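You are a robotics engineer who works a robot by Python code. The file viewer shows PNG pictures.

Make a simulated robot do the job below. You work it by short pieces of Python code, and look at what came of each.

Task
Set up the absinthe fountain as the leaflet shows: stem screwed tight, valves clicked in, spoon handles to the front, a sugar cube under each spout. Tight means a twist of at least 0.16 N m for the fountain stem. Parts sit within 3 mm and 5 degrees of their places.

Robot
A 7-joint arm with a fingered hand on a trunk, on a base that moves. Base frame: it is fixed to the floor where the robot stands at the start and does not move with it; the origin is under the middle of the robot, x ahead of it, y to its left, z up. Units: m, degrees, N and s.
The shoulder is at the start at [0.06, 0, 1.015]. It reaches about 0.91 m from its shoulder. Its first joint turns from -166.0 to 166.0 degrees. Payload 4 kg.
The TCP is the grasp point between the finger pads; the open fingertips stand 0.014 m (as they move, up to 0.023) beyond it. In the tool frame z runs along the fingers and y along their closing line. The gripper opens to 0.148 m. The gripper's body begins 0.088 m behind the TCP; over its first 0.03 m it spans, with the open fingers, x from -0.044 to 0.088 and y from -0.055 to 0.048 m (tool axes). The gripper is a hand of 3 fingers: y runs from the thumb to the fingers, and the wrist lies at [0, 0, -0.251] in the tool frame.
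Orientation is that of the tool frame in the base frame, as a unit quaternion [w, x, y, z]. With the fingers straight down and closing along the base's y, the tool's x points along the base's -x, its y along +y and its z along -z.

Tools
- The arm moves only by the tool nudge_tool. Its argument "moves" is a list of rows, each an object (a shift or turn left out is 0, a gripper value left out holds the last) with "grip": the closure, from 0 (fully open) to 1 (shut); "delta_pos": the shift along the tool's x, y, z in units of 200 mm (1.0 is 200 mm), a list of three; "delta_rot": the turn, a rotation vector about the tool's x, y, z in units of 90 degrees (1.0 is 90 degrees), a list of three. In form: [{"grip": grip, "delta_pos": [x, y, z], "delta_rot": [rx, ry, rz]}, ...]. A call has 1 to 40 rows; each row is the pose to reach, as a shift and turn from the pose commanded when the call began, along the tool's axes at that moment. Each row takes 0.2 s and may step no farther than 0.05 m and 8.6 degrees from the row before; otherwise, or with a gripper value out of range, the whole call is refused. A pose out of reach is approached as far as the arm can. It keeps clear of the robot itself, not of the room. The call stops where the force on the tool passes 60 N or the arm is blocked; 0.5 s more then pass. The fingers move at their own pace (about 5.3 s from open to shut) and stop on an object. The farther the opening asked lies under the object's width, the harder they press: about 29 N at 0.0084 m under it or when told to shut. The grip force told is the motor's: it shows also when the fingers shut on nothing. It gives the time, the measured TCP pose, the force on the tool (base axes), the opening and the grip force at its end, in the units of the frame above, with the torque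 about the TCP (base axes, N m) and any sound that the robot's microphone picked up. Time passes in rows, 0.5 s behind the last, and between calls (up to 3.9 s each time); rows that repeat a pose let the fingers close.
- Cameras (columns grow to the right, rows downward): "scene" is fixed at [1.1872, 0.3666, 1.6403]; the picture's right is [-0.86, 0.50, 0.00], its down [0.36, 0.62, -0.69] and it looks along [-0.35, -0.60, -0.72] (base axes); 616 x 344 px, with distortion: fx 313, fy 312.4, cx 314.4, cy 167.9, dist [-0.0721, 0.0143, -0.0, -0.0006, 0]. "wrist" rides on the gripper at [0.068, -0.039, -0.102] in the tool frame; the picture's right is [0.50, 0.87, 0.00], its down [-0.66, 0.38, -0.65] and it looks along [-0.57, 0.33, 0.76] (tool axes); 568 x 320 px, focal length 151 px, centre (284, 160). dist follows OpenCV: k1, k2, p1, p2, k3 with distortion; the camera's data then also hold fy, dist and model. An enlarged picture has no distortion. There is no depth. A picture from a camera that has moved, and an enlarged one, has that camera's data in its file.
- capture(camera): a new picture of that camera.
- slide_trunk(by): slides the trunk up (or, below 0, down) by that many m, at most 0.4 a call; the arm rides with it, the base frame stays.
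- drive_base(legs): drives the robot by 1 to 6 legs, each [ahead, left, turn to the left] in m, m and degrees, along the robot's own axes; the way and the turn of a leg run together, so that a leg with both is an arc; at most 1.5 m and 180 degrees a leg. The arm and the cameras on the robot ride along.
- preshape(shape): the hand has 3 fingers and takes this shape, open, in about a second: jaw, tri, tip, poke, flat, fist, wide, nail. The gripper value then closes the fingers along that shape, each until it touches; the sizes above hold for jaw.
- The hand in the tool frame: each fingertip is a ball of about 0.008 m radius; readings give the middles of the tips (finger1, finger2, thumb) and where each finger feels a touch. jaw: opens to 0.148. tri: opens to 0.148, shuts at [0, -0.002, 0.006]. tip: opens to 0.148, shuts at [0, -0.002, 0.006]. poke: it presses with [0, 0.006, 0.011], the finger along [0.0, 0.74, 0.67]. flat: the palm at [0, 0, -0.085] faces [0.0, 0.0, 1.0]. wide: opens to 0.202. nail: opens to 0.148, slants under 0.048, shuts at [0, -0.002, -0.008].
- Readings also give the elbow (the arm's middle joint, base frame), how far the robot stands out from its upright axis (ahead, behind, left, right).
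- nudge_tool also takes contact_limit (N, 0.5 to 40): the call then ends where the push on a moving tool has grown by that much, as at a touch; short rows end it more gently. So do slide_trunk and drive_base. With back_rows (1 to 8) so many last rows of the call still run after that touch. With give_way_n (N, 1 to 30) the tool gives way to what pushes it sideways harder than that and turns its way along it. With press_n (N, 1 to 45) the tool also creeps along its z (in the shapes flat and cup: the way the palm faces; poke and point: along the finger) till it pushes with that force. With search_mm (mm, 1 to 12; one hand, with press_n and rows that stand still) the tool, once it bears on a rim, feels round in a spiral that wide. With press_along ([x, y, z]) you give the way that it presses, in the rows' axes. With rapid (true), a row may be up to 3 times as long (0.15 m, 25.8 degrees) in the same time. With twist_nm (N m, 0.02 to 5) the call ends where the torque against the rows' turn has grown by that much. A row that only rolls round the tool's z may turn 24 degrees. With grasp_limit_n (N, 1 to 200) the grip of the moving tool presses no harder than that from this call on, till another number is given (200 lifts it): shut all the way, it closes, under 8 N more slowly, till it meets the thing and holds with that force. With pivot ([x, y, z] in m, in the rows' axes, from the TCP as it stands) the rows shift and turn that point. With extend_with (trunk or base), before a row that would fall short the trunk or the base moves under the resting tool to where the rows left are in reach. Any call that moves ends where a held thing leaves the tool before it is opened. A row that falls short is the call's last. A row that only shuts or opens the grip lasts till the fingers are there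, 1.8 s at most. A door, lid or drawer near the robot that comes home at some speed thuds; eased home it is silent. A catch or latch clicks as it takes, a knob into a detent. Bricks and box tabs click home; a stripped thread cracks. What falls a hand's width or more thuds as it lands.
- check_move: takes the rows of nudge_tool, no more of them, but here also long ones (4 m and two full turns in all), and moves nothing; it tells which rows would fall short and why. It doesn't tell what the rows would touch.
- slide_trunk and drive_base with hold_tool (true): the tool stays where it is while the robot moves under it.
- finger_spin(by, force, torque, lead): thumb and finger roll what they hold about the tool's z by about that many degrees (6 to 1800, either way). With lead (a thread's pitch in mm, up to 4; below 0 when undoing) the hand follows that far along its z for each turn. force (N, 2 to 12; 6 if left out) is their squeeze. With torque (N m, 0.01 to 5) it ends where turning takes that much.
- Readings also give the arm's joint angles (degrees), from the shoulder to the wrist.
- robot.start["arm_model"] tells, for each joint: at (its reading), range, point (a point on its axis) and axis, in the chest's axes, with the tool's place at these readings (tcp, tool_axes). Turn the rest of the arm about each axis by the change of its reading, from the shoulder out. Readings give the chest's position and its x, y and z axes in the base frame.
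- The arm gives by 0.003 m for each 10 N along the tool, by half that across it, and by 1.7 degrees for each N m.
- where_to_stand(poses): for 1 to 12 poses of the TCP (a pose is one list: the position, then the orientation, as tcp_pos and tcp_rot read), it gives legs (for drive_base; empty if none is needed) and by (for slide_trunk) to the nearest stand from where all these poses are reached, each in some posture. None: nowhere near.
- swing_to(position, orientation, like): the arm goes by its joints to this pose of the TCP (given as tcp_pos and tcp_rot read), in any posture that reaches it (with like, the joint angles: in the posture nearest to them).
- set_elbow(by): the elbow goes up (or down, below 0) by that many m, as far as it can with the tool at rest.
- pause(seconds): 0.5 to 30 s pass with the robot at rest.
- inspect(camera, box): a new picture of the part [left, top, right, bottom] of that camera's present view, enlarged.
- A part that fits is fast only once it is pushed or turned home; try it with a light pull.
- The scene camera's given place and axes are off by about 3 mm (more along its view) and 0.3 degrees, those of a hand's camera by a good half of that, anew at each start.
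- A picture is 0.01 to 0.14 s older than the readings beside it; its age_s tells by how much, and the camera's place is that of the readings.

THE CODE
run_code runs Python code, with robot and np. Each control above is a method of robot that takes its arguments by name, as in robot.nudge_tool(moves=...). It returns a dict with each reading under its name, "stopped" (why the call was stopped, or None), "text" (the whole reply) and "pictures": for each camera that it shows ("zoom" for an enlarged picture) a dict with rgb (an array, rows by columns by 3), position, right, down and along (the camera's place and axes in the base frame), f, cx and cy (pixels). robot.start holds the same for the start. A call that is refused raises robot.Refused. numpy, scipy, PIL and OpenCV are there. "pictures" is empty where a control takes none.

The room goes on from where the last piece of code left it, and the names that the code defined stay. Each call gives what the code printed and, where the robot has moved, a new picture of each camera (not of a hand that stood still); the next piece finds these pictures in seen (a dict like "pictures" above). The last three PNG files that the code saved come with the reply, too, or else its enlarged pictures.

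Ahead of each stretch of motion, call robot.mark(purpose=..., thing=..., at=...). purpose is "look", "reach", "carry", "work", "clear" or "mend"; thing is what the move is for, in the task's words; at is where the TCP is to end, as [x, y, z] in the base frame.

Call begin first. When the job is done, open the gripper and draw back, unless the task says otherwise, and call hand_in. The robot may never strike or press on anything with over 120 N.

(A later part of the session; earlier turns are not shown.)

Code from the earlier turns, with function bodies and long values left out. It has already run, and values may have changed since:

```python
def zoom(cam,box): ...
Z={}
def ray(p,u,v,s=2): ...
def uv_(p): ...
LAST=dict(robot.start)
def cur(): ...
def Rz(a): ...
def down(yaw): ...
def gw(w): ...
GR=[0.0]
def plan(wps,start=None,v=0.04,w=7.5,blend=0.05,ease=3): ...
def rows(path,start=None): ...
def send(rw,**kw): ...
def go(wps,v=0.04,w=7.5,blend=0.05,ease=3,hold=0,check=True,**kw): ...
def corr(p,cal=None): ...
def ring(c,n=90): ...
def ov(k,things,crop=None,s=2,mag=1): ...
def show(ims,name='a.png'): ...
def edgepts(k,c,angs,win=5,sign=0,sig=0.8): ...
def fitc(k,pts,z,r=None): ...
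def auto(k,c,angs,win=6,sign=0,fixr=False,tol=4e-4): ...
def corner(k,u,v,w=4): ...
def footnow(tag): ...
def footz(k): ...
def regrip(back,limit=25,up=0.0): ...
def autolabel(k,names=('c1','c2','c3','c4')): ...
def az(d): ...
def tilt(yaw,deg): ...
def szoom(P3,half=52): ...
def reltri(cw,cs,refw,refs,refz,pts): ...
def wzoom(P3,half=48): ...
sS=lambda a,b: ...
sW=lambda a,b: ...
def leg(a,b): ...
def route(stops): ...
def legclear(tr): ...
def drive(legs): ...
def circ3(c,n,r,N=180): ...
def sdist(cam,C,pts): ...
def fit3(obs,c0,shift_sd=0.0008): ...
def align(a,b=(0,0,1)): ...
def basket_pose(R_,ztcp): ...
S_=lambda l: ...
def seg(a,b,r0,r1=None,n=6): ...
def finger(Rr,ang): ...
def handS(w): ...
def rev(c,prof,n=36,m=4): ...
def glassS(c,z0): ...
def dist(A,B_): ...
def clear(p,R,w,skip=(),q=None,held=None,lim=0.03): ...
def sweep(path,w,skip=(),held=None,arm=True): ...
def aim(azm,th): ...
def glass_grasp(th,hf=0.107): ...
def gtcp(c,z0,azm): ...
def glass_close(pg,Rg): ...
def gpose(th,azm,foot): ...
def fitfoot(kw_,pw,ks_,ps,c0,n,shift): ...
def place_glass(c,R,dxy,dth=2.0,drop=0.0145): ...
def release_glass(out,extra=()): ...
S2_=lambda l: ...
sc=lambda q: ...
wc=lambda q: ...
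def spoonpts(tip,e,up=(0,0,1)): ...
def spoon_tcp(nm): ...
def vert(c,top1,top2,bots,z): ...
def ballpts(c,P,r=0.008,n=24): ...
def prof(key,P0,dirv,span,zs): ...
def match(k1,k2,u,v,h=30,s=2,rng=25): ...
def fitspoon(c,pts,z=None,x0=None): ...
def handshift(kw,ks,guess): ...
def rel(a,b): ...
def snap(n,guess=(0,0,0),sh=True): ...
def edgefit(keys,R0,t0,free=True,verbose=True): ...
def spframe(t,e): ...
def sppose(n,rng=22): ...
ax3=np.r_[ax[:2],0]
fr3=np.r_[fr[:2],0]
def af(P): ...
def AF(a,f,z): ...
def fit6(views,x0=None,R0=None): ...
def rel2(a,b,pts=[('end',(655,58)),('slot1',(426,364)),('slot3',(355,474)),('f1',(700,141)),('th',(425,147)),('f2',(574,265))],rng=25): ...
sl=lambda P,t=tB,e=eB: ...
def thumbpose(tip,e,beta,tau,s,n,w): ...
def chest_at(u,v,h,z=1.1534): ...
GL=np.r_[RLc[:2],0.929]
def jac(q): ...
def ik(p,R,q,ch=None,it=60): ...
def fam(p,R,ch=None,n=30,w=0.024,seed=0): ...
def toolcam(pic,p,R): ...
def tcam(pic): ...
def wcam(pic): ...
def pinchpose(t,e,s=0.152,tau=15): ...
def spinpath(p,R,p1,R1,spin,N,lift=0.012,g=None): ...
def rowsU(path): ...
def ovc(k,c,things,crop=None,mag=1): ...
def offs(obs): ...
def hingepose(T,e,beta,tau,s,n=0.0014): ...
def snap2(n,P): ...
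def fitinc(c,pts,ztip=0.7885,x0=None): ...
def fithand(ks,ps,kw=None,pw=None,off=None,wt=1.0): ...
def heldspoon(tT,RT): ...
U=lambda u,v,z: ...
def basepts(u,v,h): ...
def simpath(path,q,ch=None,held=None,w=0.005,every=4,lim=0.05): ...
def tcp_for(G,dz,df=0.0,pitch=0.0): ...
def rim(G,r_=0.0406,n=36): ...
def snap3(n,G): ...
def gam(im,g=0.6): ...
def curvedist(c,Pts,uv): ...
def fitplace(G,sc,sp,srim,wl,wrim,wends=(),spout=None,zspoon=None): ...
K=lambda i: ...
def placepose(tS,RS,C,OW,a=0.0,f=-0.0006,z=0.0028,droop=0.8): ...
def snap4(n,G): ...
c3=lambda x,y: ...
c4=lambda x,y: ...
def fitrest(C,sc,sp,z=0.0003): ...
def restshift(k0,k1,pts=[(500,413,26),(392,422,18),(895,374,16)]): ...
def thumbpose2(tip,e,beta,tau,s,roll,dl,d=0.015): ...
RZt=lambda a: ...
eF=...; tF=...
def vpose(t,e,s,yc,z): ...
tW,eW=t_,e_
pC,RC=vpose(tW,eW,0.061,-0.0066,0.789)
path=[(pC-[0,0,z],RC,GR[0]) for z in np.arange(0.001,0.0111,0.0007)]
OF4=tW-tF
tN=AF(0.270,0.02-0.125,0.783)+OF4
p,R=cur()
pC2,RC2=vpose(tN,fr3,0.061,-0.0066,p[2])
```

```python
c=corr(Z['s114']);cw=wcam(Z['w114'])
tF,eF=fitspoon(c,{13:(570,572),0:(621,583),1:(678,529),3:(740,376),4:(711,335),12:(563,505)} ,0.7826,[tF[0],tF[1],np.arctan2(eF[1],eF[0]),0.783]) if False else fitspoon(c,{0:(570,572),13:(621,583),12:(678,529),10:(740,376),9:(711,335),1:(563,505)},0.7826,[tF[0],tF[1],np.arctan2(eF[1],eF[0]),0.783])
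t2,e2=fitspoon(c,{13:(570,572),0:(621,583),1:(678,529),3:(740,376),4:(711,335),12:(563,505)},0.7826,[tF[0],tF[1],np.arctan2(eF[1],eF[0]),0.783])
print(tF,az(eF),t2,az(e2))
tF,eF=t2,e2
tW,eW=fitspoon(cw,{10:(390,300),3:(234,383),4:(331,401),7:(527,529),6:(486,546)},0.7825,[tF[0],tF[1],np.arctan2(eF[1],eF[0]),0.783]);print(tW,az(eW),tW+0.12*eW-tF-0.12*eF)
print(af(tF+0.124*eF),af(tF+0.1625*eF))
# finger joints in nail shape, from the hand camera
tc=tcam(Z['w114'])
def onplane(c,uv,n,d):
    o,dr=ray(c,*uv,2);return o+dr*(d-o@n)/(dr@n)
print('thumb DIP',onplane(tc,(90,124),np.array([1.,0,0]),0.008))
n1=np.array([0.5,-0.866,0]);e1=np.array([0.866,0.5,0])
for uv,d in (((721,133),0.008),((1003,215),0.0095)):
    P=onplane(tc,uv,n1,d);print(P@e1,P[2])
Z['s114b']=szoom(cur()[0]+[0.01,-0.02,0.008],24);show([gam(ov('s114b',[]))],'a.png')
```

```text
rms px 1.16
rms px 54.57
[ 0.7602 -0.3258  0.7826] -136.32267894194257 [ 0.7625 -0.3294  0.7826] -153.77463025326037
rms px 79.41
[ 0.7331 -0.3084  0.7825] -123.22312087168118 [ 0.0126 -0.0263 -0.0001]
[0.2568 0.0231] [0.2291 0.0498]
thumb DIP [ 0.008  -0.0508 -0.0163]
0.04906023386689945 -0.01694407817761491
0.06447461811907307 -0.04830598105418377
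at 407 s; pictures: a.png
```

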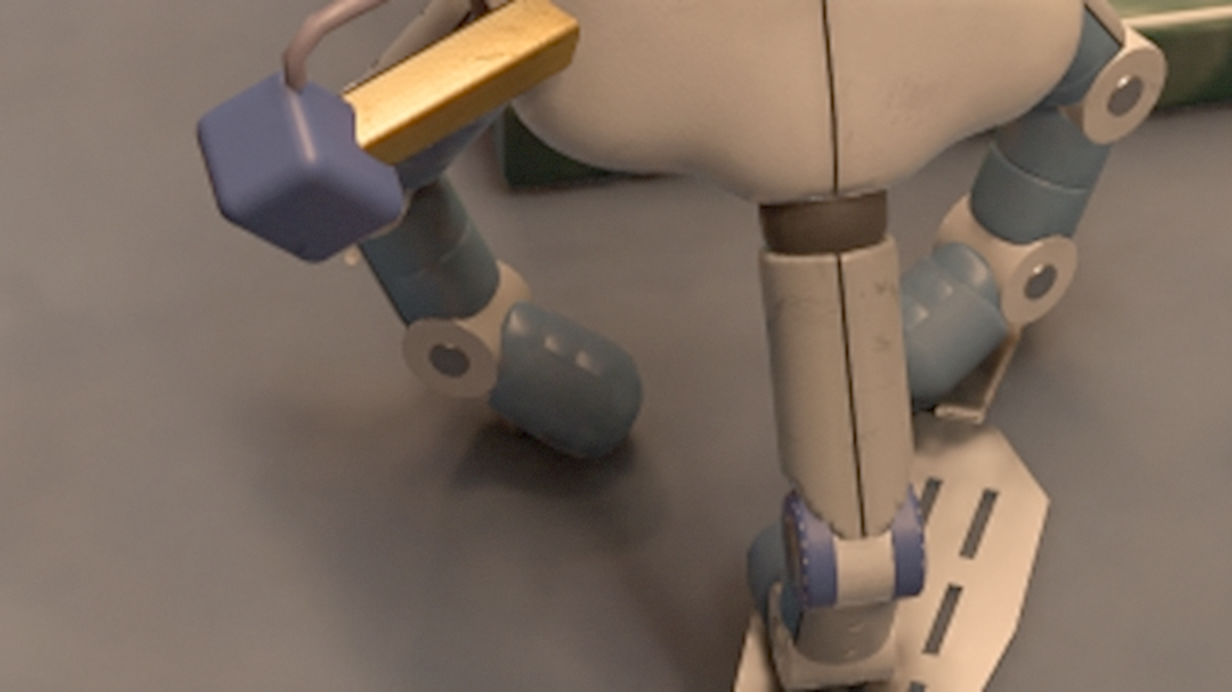

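```python
ps={0:(570,572),13:(621,583),12:(678,529),10:(740,376),9:(711,335),1:(563,505)}
tF,eF=fitspoon(c,ps,0.7826,[0.76,-0.326,np.radians(-136),0.783])
Z['w114b']=zoom('wrist',[130,60,400,212]);show([gam(ov('w114b',[spoonpts(tF,eF)]))],'a.png')
pw={10:(390,300),3:(234,383),4:(331,401),7:(527,529),6:(486,546)}
for pp in (pw,{13-k:v for k,v in pw.items()}):
    t_,e_=fitspoon(cw,pp,0.7825,[tF[0],tF[1],np.arctan2(eF[1],eF[0]),0.783]);print(t_,az(e_),t_+0.12*e_-tF-0.12*eF)
print(af(tF+0.124*eF),af(tF+0.1625*eF))
Z['w114c']=zoom('wrist',[245,160,335,211]);show([gam(ov('w114c',[]))],'b.png')
```

```text
rms px 1.16
rms px 79.41
[ 0.7331 -0.3084  0.7825] -123.22381945038653 [-0.0061 -0.0001 -0.0001]
rms px 2.01
[ 0.7587 -0.3272  0.7825] -136.21681740585748 [-0.0014 -0.0016 -0.0001]
[ 0.2377 -0.0043] [0.2032 0.0129]
at 407 s; pictures: a.png, b.png
```

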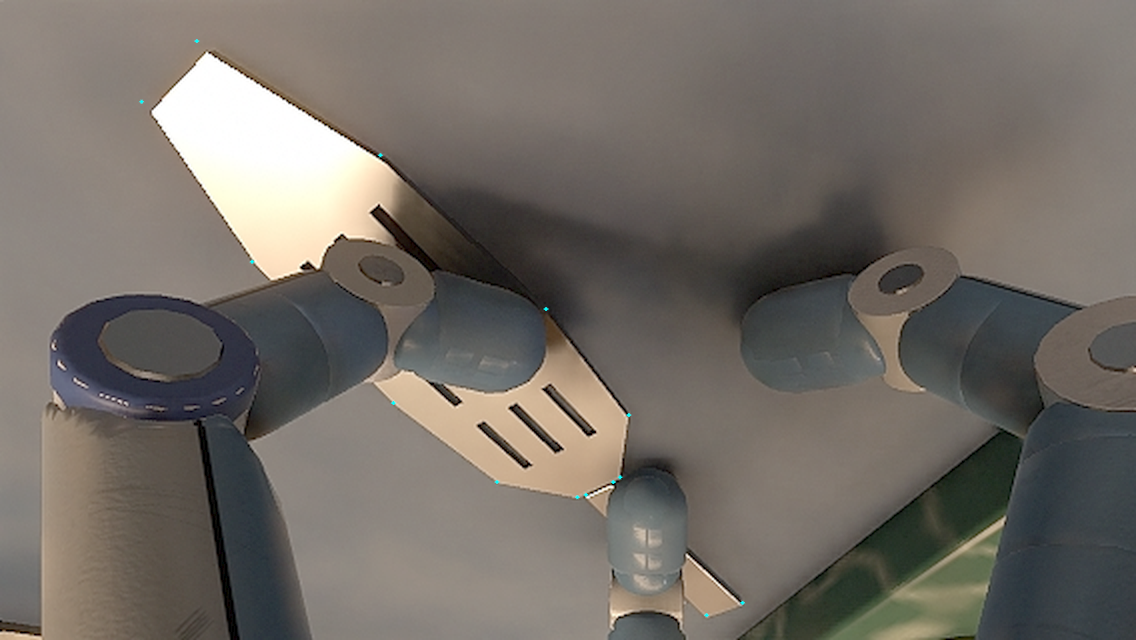

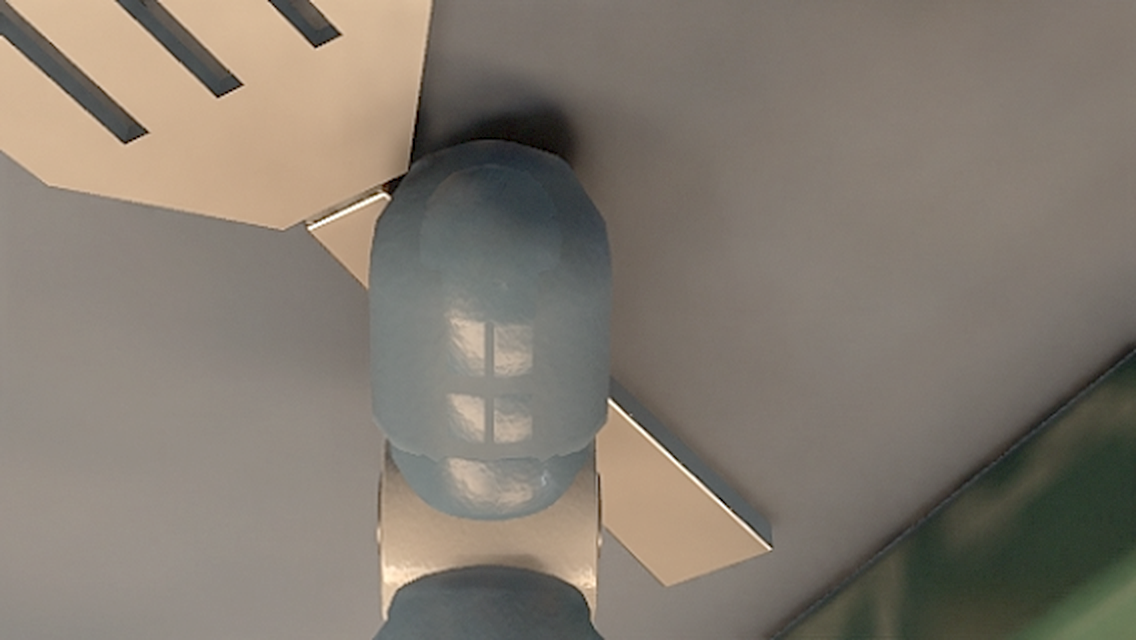

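```python
tW,eW=t_,e_
fingerJ=finger
def fingerN(Rr,ang):
    e=np.array([np.cos(np.radians(ang)),np.sin(np.radians(ang))]);P=lambda r_,z:np.r_[e*r_,z];pip=P(0.0645+0.55*(Rr-0.029),-0.047);dip=P(Rr+0.020,-0.0175)
    return np.r_[seg(P(0.038,-0.086),pip,0.011,0.012),seg(pip,dip,0.011,0.0095),seg(dip,P(Rr,-0.008),0.0095,0.0095)]
finger=fingerN
def npose(t,e,s,z,off=0.004):
    R=down(az(e)+90+150-180);return np.r_[(t+s*e)[:2],z]-R.apply(off*np.array([-0.866,0.5,0])),R
pN,RN=npose(tW,eW,0.125,0.7808);p,R=cur();q=np.array(LAST['joint angles'])
path=plan([(p+[0,0.004,0.012],R,None),(pN+0.025*ax3+[0,0,0.02],RN,gw(0.034)),(pN+[0,0,0.008],RN,None)],v=0.006,w=8,blend=0.008);print(len(path))
q=simpath(path,q,w=0.036,lim=0.05)
print(clear(pN,RN,0.034,q=q,lim=0.05))
pP,RP=npose(GL-0.0546*fr3,fr3,0.125,0.930)
path2=plan([(pN+0.03*ax3+[0,0,0.02],RN,None),(np.r_[(pP+0.115*ax3)[:2],0.94],RP,None),(pP+[0,0,0.01],RP,None),(pP,RP,None)],start=(pN,RN),v=0.01,w=5,blend=0.02)
simpath(path2,q,w=0.016,lim=0.05,every=8);print(clear(pP,RP,0.03,q=q,lim=0.05))
```

```text
25
0 [ 49.  74. -12.  56.  15.  51.  60.] 0.0
4 [ 50.  71. -10.  60.  12.  50.  47.] 0.0
8 [53. 69. -3. 64.  4. 47. 20.] 0.0
12 [57. 67.  3. 68. -4. 45. -7.] 0.0
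16 [ 62.  65.  10.  72. -13.  44. -33.] 0.0
20 [ 65.  66.  13.  73. -18.  44. -48.] 0.1
24 [ 66.  68.  13.  70. -18.  44. -50.] 0.0
{'f1-plinth': (41.4, 0), 'f2-plinth': (19.0, 24), 'body-gL': (1.6, 24), 'f2-gL': (33.3, 9), 'th-plinth': (14.2, 24), 'arm-leaflet': (40.0, 24), 'th-gL': (42.4, 24), 'body-pipeL': (49.4, 24)}
{'f2-gL': 47.7, 'f2-plinth': 16.8, 'th-gL': 41.6, 'th-plinth': 11.8, 'body-pipeL': 48.6, 'body-gL': 3.2, 'arm-pipeL': 49.3, 'arm-leaflet': 40.0}
0 [ 66.  68.  13.  70. -18.  44. -49.] 0.0
8 [ 63.  57.  10.  82. -12.  42. -33.] 0.1
16 [62. 45.  3. 91. -3. 44. -9.] 0.2
24 [65. 43. -0. 88.  0. 49. -3.] 0.2
32 [71. 50. -0. 75.  0. 55. -9.] 0.1
33 [71. 50. -0. 75.  0. 54. -9.] 0.0
{'f2-plinth': (23.2, 0), 'th-gL': (36.2, 33), 'th-plinth': (18.7, 0), 'body-gL': (5.7, 0), 'arm-leaflet': (36.7, 0), 'f2-gL': (22.1, 13), 'body-leaflet': (19.3, 20), 'th-leaflet': (30.3, 21), 'body-pipeL': (10.4, 32), 'f1-gL': (8.8, 33), 'f1-pipeL': (25.6, 32), 'f2-pipeL': (48.5, 31), 'body-urn': (37.8, 32)}
{'f1-pipeL': 26.1, 'f1-gL': 6.0, 'f2-pipeL': 48.8, 'f2-gL': 24.5, 'th-gL': 42.6, 'body-urn': 38.5, 'body-pipeL': 10.4, 'arm-pipeL': 49.3, 'arm-leaflet': 40.0}
at 407 s; pictures: none, as the robot has not moved
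```

```python
pN,RN=npose(tW,eW,0.122,0.7808,0.005);p,R=cur()
robot.mark(purpose='mend',thing='spoon',at=[float(x) for x in pN])
r=go([(p+[0,0.002,0.012],R,None),(pN+0.028*ax3+[0,0,0.018],RN,gw(0.034)),(pN+0.004*ax3+[0,0,0.008],RN,None)],v=0.006,w=8,blend=0.008)
snap2(115,tF+0.10*eF)
```

```text
{'time_s': 412.5, 'tcp_pos': [0.6701, -0.4065, 0.7873], 'force': [0.3, 0.1, -0.1], 'torque': [0.01, 0.0, -0.01], 'grip_width': 0.0337, 'grip_force': 0.0, 'joint angles': [65.1, 67.3, 12.4, 71.0, -17.1, 43.1, -49.3]} STOP: None
  z axis [ 0.0023 -0.0068 -1.    ] yaw -76.19 chest z 1.1517
   fingertips: [[0.0221, 0.0125, -0.0082], [-0.0213, 0.0132, -0.0078], [-0.0004, -0.0249, -0.0077]]
   joints allow a turn about the tool's z of: [260.0, -140.0]
at 412 s; pictures: scene, wrist, a.png, b.png
```

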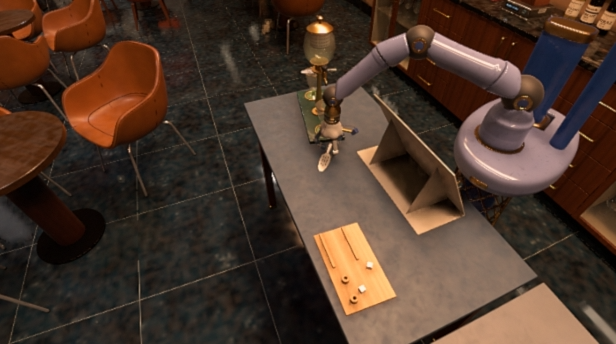

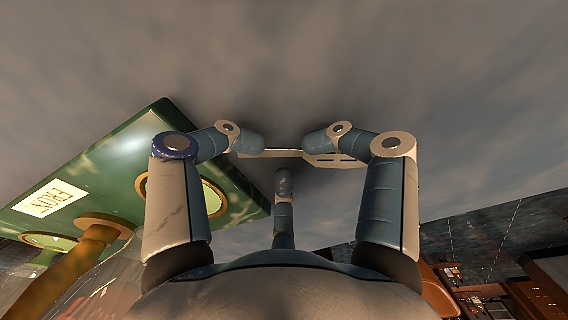

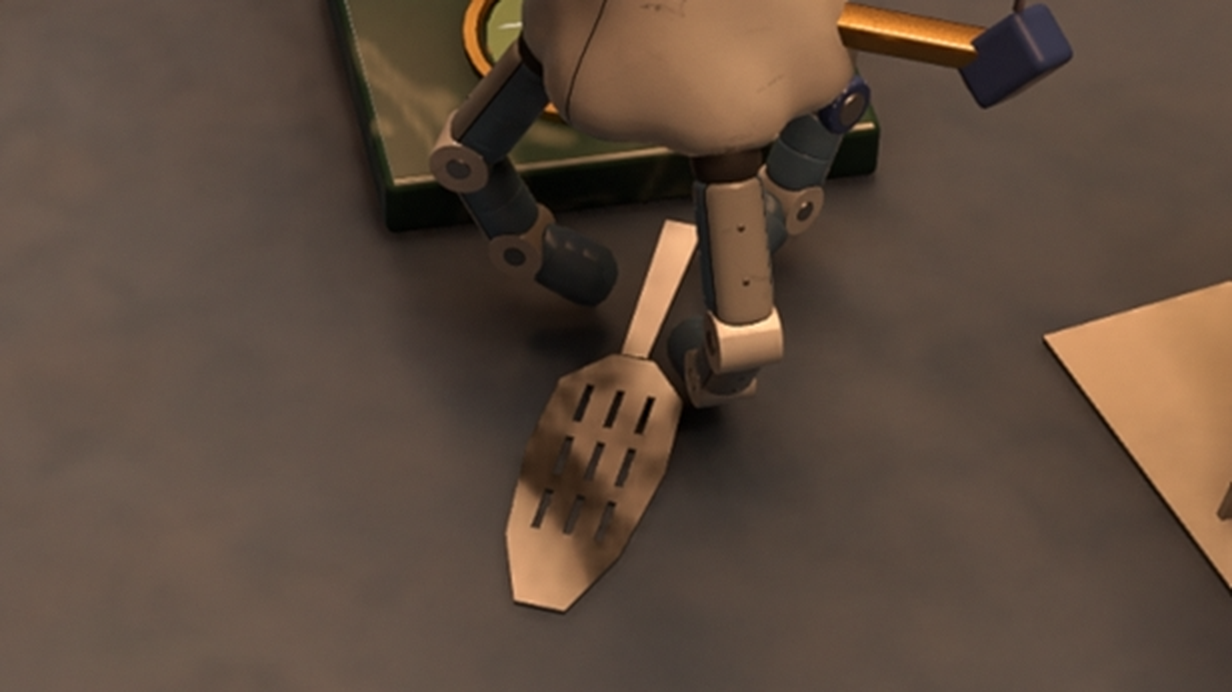

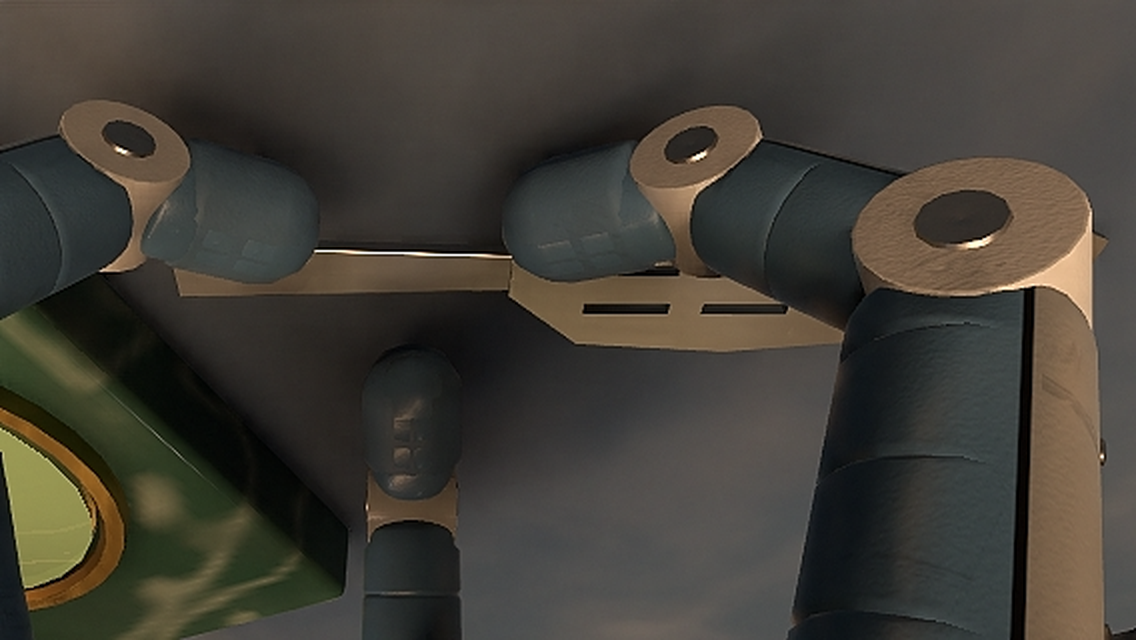

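```python
cw=wcam(Z['w115']);p,R=cur()
pw={6:(181,297),4:(509,296),3:(575,344),2:(725,352),5:(510,289),8:(510,256)}
for pp in (pw,{13-k:v for k,v in pw.items()}):
    for z_ in (None,0.7822):
        t_,e_=fitspoon(cw,pp,z_,[tF[0],tF[1],np.arctan2(eF[1],eF[0]),0.783]);l_=np.cross([0,0,1],e_)
        print(t_,az(e_),[(round((P-t_)@e_,4),round((P-t_)@l_,4)) for P in [p]+list(p+R.apply(LAST['fingertips']))])
t_,e_=fitspoon(corr(Z['s115']),{0:(514,600),13:(565,610),12:(621,556),3:(558,379),1:(506,533),6:(666,220),5:(622,353),8:(646,358)},0.7826,[0.76,-0.326,np.radians(-136),0.783]);print(t_,az(e_))
Z['s115b']=szoom(GL+0.05*ax3+[0,0,0.02],52);show([gam(ov('s115b',[rim(GL)]))],'a.png');print(af(p),clear(p,R,0.034))
```

```text
rms px 1.42
[ 0.7617 -0.3281  0.783 ] -135.97727294238913 [(np.float64(0.1204), np.float64(-0.0073)), (np.float64(0.0984), np.float64(-0.0202)), (np.float64(0.1196), np.float64(0.0177)), (np.float64(0.142), np.float64(-0.0196))]
rms px 1.64
[ 0.7622 -0.3285  0.7822] -135.96555404204554 [(np.float64(0.1204), np.float64(-0.008)), (np.float64(0.0985), np.float64(-0.0208)), (np.float64(0.1197), np.float64(0.017)), (np.float64(0.1421), np.float64(-0.0202))]
rms px 39.8
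[ 0.7964 -0.3705  0.7712] -151.39747128212142 [(np.float64(0.1282), np.float64(-0.0289)), (np.float64(0.1104), np.float64(-0.0471)), (np.float64(0.1208), np.float64(-0.005)), (np.float64(0.1523), np.float64(-0.0349))]
rms px 41.37
[ 0.7896 -0.3657  0.7822] -151.7561227324008 [(np.float64(0.1246), np.float64(-0.0206)), (np.float64(0.1069), np.float64(-0.039)), (np.float64(0.1171), np.float64(0.0032)), (np.float64(0.1488), np.float64(-0.0265))]
rms px 0.93
[ 0.76   -0.3261  0.7826] -136.17435265363693
[ 0.2421 -0.0022] {'f2-plinth': 24.3, 'th-plinth': 19.3, 'body-gL': 7.0}
at 412 s; pictures: a.png
```

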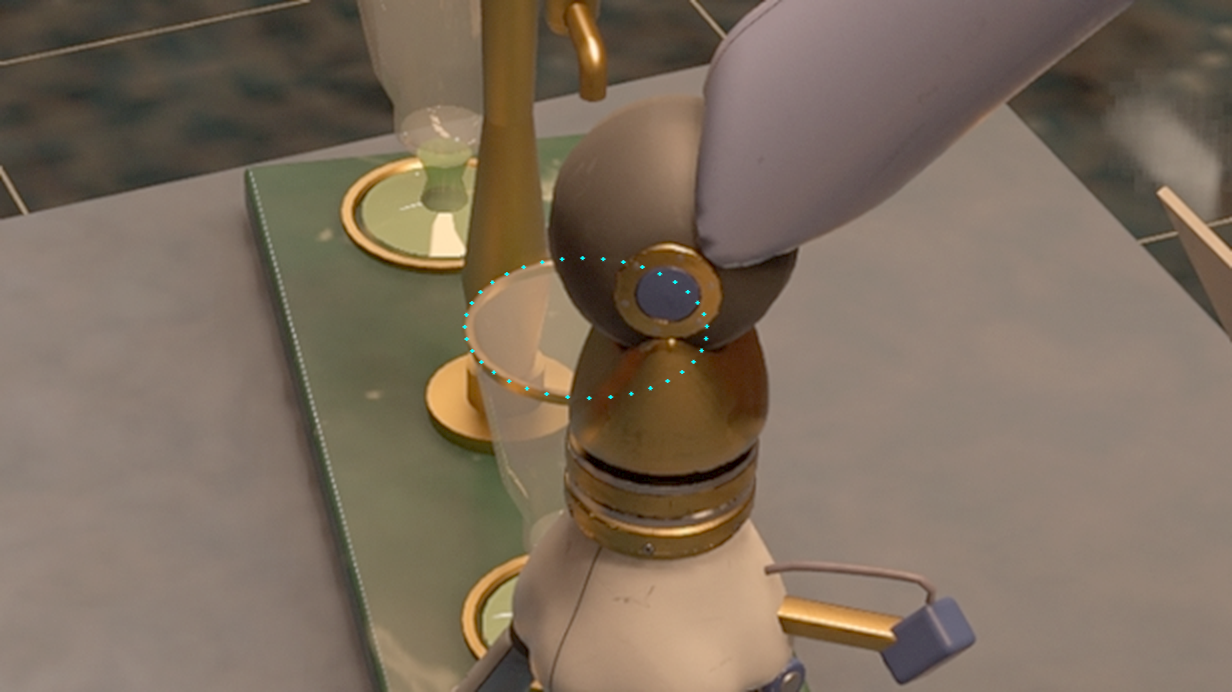

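```python
tW,eW=fitspoon(cw,pw,0.7826,[tF[0],tF[1],np.arctan2(eF[1],eF[0]),0.783])
pN,RN=npose(tW,eW,0.124,0.7808,0.0045)
path=[(pN+[0,0,z],RN,GR[0]) for z in np.r_[0.0065,0.006,np.arange(0.0053,-0.003,-0.0007)]]
r=send(rows(path),contact_limit=2.0);snap2(116,tF+0.10*eF)
```

```text
rms px 1.48
{'time_s': 415.7, 'tcp_pos': [0.6684, -0.4111, 0.7792], 'force': [-0.3, -0.6, -0.5], 'torque': [0.0, 0.0, 0.01], 'grip_width': 0.0341, 'grip_force': 0.0, 'joint angles': [65.6, 69.1, 12.8, 68.8, -17.0, 44.0, -50.5]} STOP: stopped in row 14: the force on the tool changed by as much as was asked; the commanded pose now lies on the row's line, as far along as the tool got
  z axis [-0.0004  0.0028 -1.    ] yaw -75.78 chest z 1.1516
   fingertips: [[0.0221, 0.0125, -0.0082], [-0.0215, 0.0128, -0.0082], [-0.0004, -0.0249, -0.0077]]
   touch: [[0.0171, 0.0101, -0.0001], -, -]
   joints allow a turn about the tool's z of: [260.0, -140.0]
   stopped in row 14: the force on the tool changed by as much as was asked; the commanded pose now lies on the row's line, as far along as the tool got
at 416 s; pictures: scene, wrist, a.png, b.png
```

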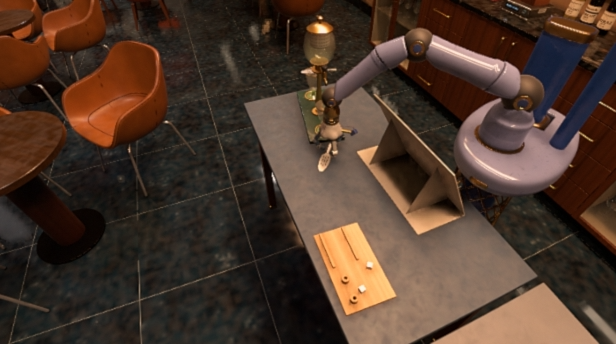

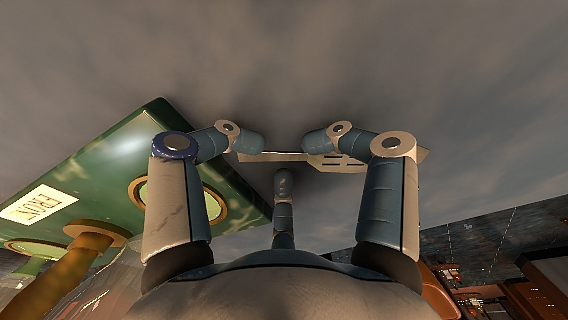

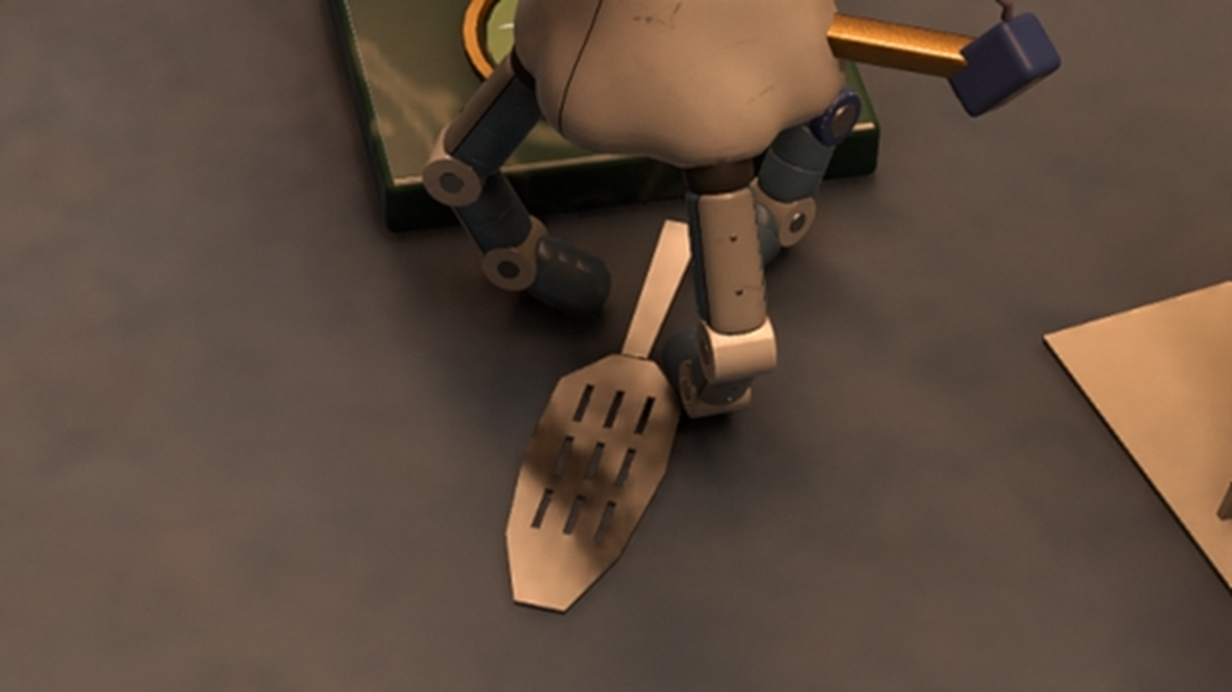

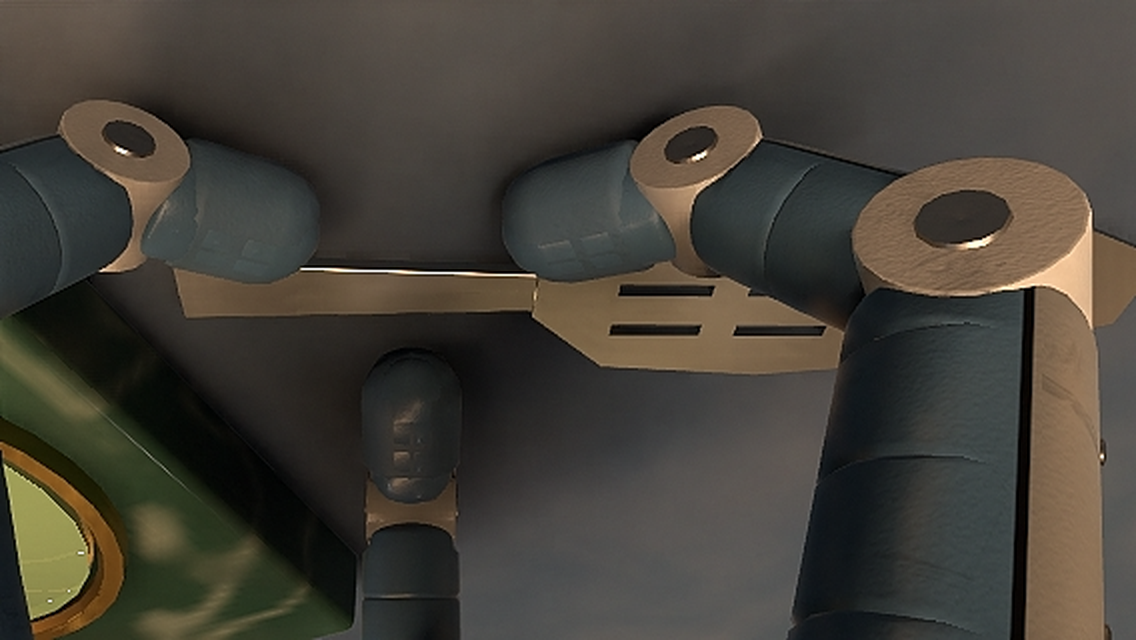

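```python
r=send([dict(grip=GR[0])]*4,press_n=3)
r=send([dict(grip=1.0)]*4,press_n=3,grasp_limit_n=5);snap2(117,tF+0.10*eF)
```

```text
{'time_s': 416.7, 'tcp_pos': [0.6686, -0.4113, 0.779], 'force': [-0.2, 0.5, 3.7], 'torque': [-0.03, -0.04, 0.01], 'grip_width': 0.0344, 'grip_force': 0.0, 'joint angles': [65.6, 69.2, 12.8, 68.7, -17.0, 44.0, -50.6]} STOP: None
  z axis [ 0.0025  0.0032 -1.    ] yaw -75.78 chest z 1.1517
   mean force: [-0.02, 0.66, 2.19]
   fingertips: [[0.0221, 0.0125, -0.0082], [-0.023, 0.0123, -0.0085], [0.0006, -0.025, -0.0096]]
   touch: [[0.0172, 0.0099, -0.0006], [-0.0194, 0.0092, -0.0008], -]
   joints allow a turn about the tool's z of: [260.0, -140.0]
{'time_s': 419.5, 'tcp_pos': [0.6682, -0.4115, 0.7796], 'force': [0.1, 0.7, 3.2], 'torque': [0.0, -0.01, -0.03], 'grip_width': 0.0052, 'grip_force': 4.7, 'joint angles': [65.6, 69.1, 12.8, 68.8, -16.9, 44.1, -50.6]} STOP: None
  z axis [-0.0004  0.0028 -1.    ] yaw -75.78 chest z 1.1517
   mean force: [-0.3, -0.25, 1.92]
   fingertips: [[0.0066, 0.0045, -0.0084], [-0.0149, 0.0091, -0.0072], [-0.0001, -0.0081, -0.0089]]
   touch: [-, [-0.0107, 0.0051, -0.002], [-0.0032, -0.0038, -0.0013]]
   joints allow a turn about the tool's z of: [260.0, -140.0]
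at 420 s; pictures: scene, wrist, a.png, b.png
```

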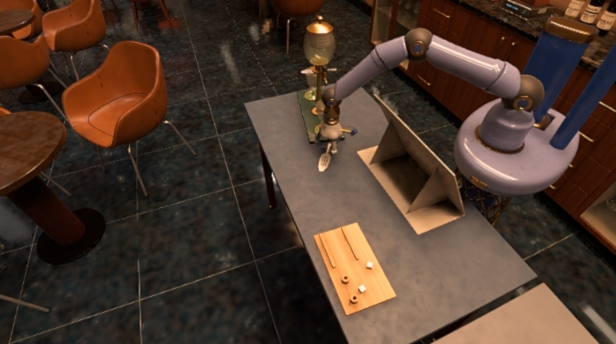

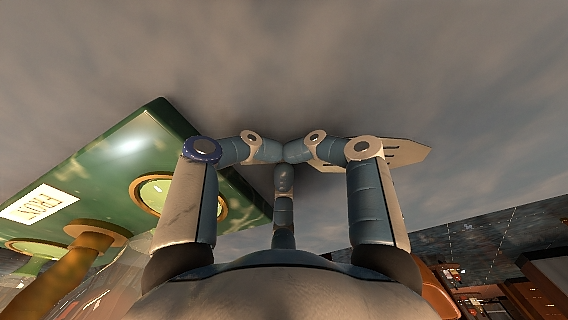

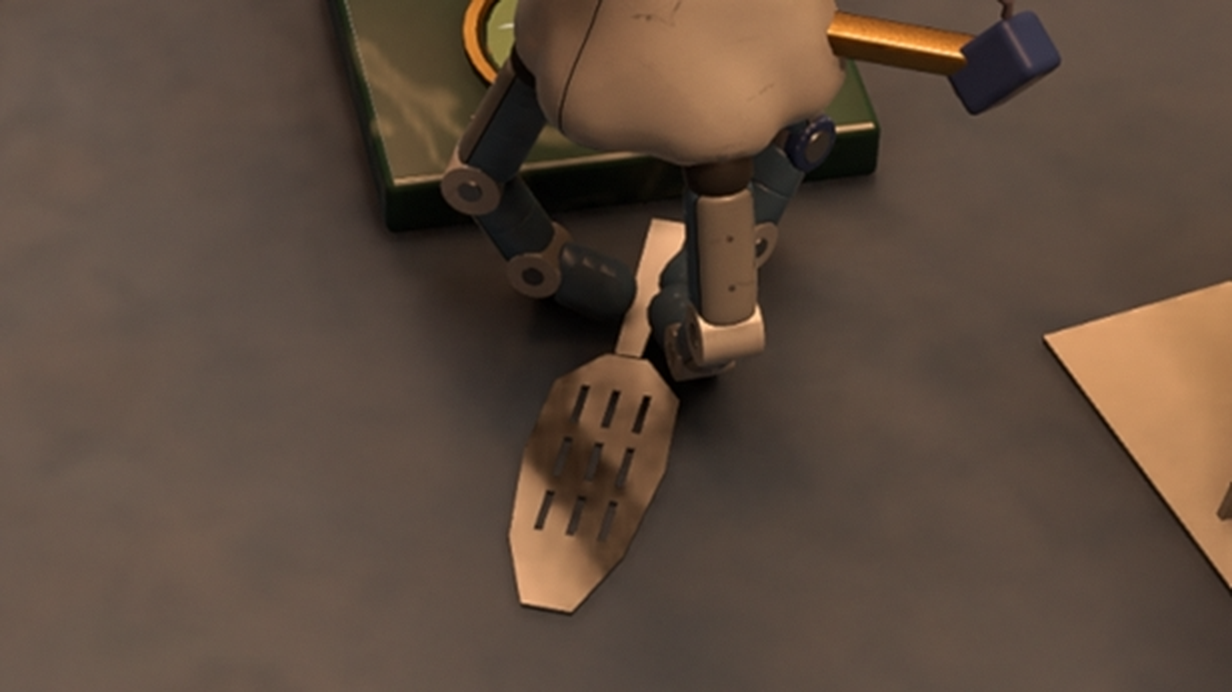

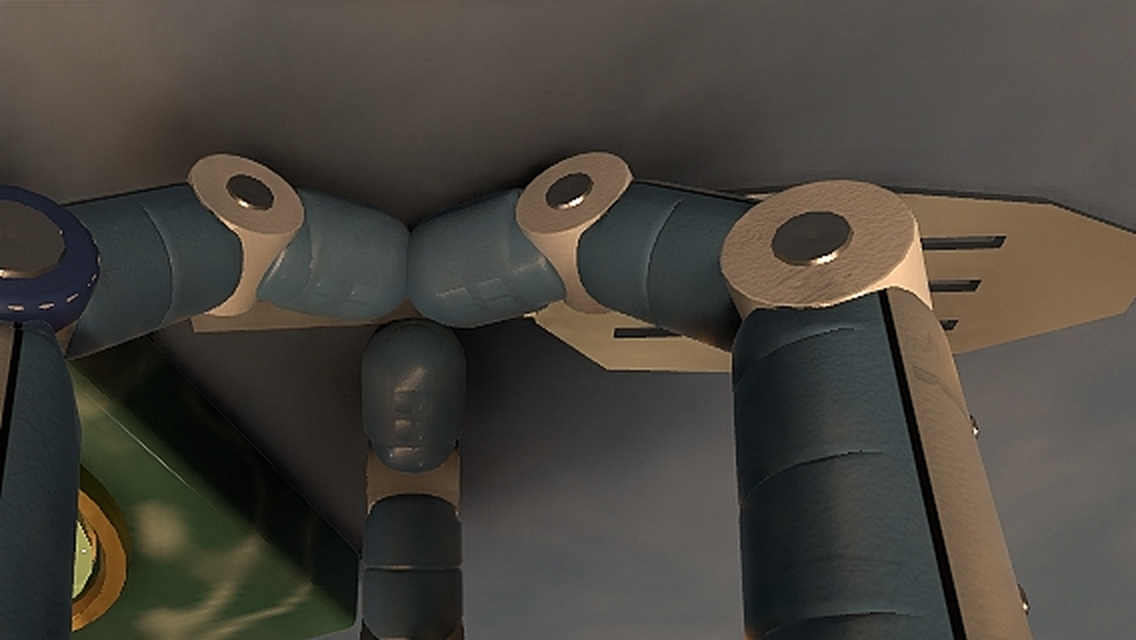

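```python
p,R=cur()
r=send(rows([(p+[0,0,z],R,1.0) for z in (0.001,0.003,0.006,0.008)]));snap2(118,tF+0.10*eF)
```

```text
{'time_s': 420.7, 'tcp_pos': [0.6674, -0.4088, 0.7879], 'force': [0.5, -0.5, -1.3], 'torque': [0.02, 0.0, -0.01], 'grip_width': 0.0051, 'grip_force': 5.1, 'joint angles': [65.7, 68.1, 12.9, 69.4, -16.8, 44.5, -50.6]} STOP: None
  z axis [ 0.0009  0.0044 -1.    ] yaw -75.78 chest z 1.1517
   fingertips: [[0.0066, 0.0045, -0.0084], [-0.0149, 0.0091, -0.0072], [-0.0001, -0.0081, -0.0089]]
   touch: [-, [-0.0115, 0.004, -0.0016], [-0.0033, -0.0035, -0.0022]]
   joints allow a turn about the tool's z of: [260.0, -140.0]
at 421 s; pictures: scene, wrist, a.png, b.png
```

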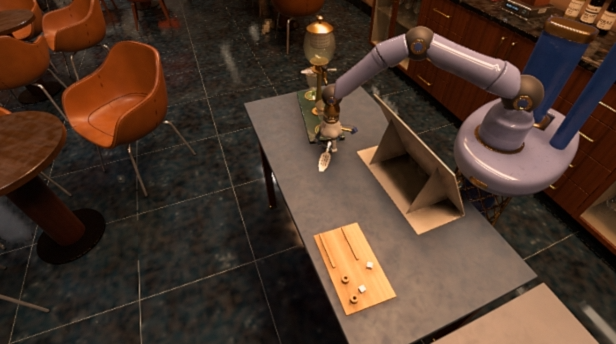

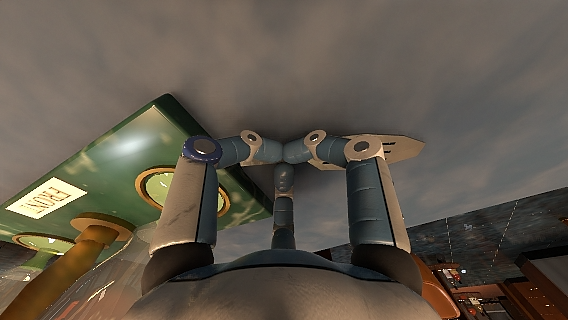

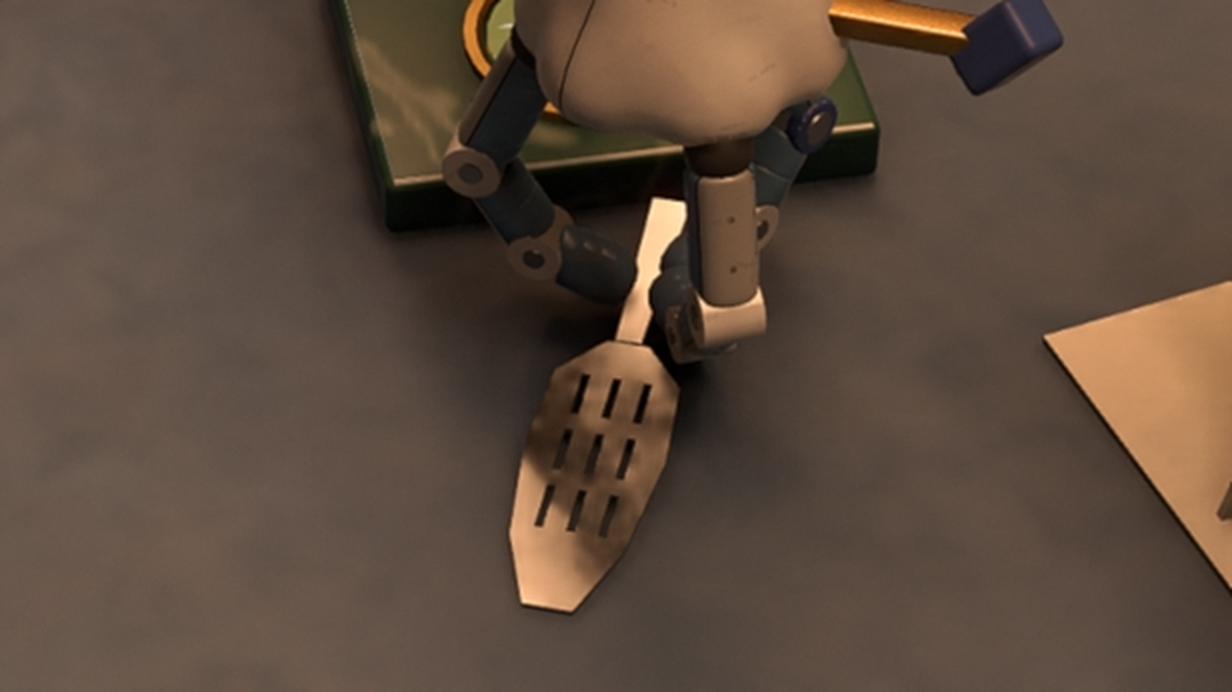

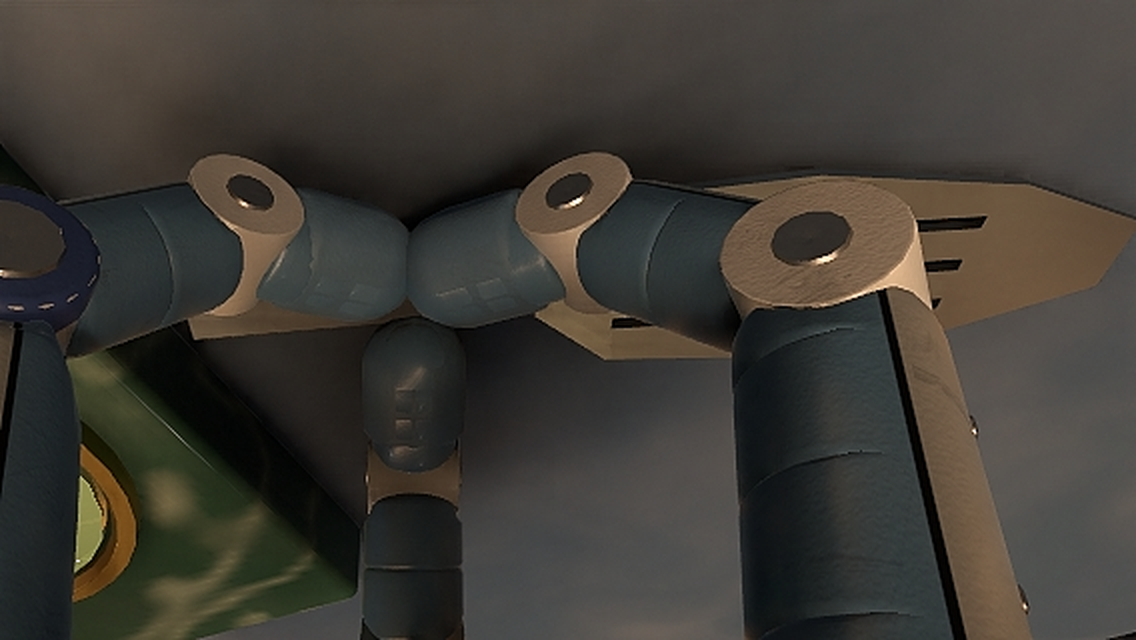

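```python
p,R=cur()
t_,e_=fitspoon(corr(Z['s117']),{0:(521,604),13:(571,612),12:(625,558),3:(555,381),1:(509,537),6:(652,218),5:(615,353),8:(641,357)},0.7826,[0.76,-0.326,np.radians(-136),0.783]);print(t_,az(e_),uv_(t_),uv_(p))
piv=t_.copy()
path=[]
N=14;k=np.arange(N);sp=np.minimum(1,np.minimum(k+1,N-k)/3.0)
for f in np.cumsum(sp)/sp.sum():
    Q=Rz(-28*f);path.append((piv+Q.apply(p-piv)*(1+0.12*f)*[1,1,0]+[0,0,p[2]-piv[2]+0.012*f],Q*R,1.0))
print(uv_(path[-1][0]),af(path[-1][0]));simpath(path,np.array(LAST['joint angles']),w=0.02,lim=0.06)
```

```text
rms px 0.9
[ 0.7589 -0.3243  0.7826] -134.1050881832298 [0.4282 0.5546] [0.349  0.4584]
[0.2993 0.5011] [0.2706 0.057 ]
0 [ 66.  68.  13.  70. -17.  44. -50.] 0.0
4 [ 65.  64.  11.  77. -14.  40. -42.] 0.1
8 [ 64.  61.   8.  84. -12.  36. -34.] 0.1
12 [ 63.  58.   6.  90.  -9.  33. -26.] 0.1
13 [ 62.  57.   6.  90.  -9.  33. -26.] 0.0
{'f2-gL': (44.2, 7), 'f2-plinth': (24.2, 0), 'th-gL': (46.7, 0), 'th-plinth': (20.5, 0), 'body-pipeL': (51.1, 0), 'body-gL': (4.3, 0), 'arm-leaflet': (26.9, 13), 'body-leaflet': (38.3, 13)}
at 421 s; pictures: none, as the robot has not moved
```

```python
robot.mark(purpose='mend',thing='spoon',at=[float(x) for x in path[-1][0]])
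r=send(rows(path));snap2(119,cur()[0]*[1,1,0]+[0.03,0.01,0.785])
```

```text
{'time_s': 423.7, 'tcp_pos': [0.6259, -0.3605, 0.7982], 'force': [0.1, -0.4, -0.1], 'torque': [0.01, -0.03, 0.0], 'grip_width': 0.0051, 'grip_force': 4.9, 'joint angles': [61.9, 57.6, 5.5, 90.1, -8.5, 32.6, -25.5]} STOP: None
  z axis [ 0.0003  0.0028 -1.    ] yaw -104.13 chest z 1.1517
   fingertips: [[0.0072, 0.0035, -0.0101], [-0.014, 0.0086, -0.0081], [-0.0001, -0.0081, -0.0089]]
   touch: [-, [-0.0112, 0.0024, -0.0012], [-0.0032, -0.0027, -0.0019]]
   joints allow a turn about the tool's z of: [250.0, -180.0]
at 424 s; pictures: scene, wrist, a.png, b.png
```

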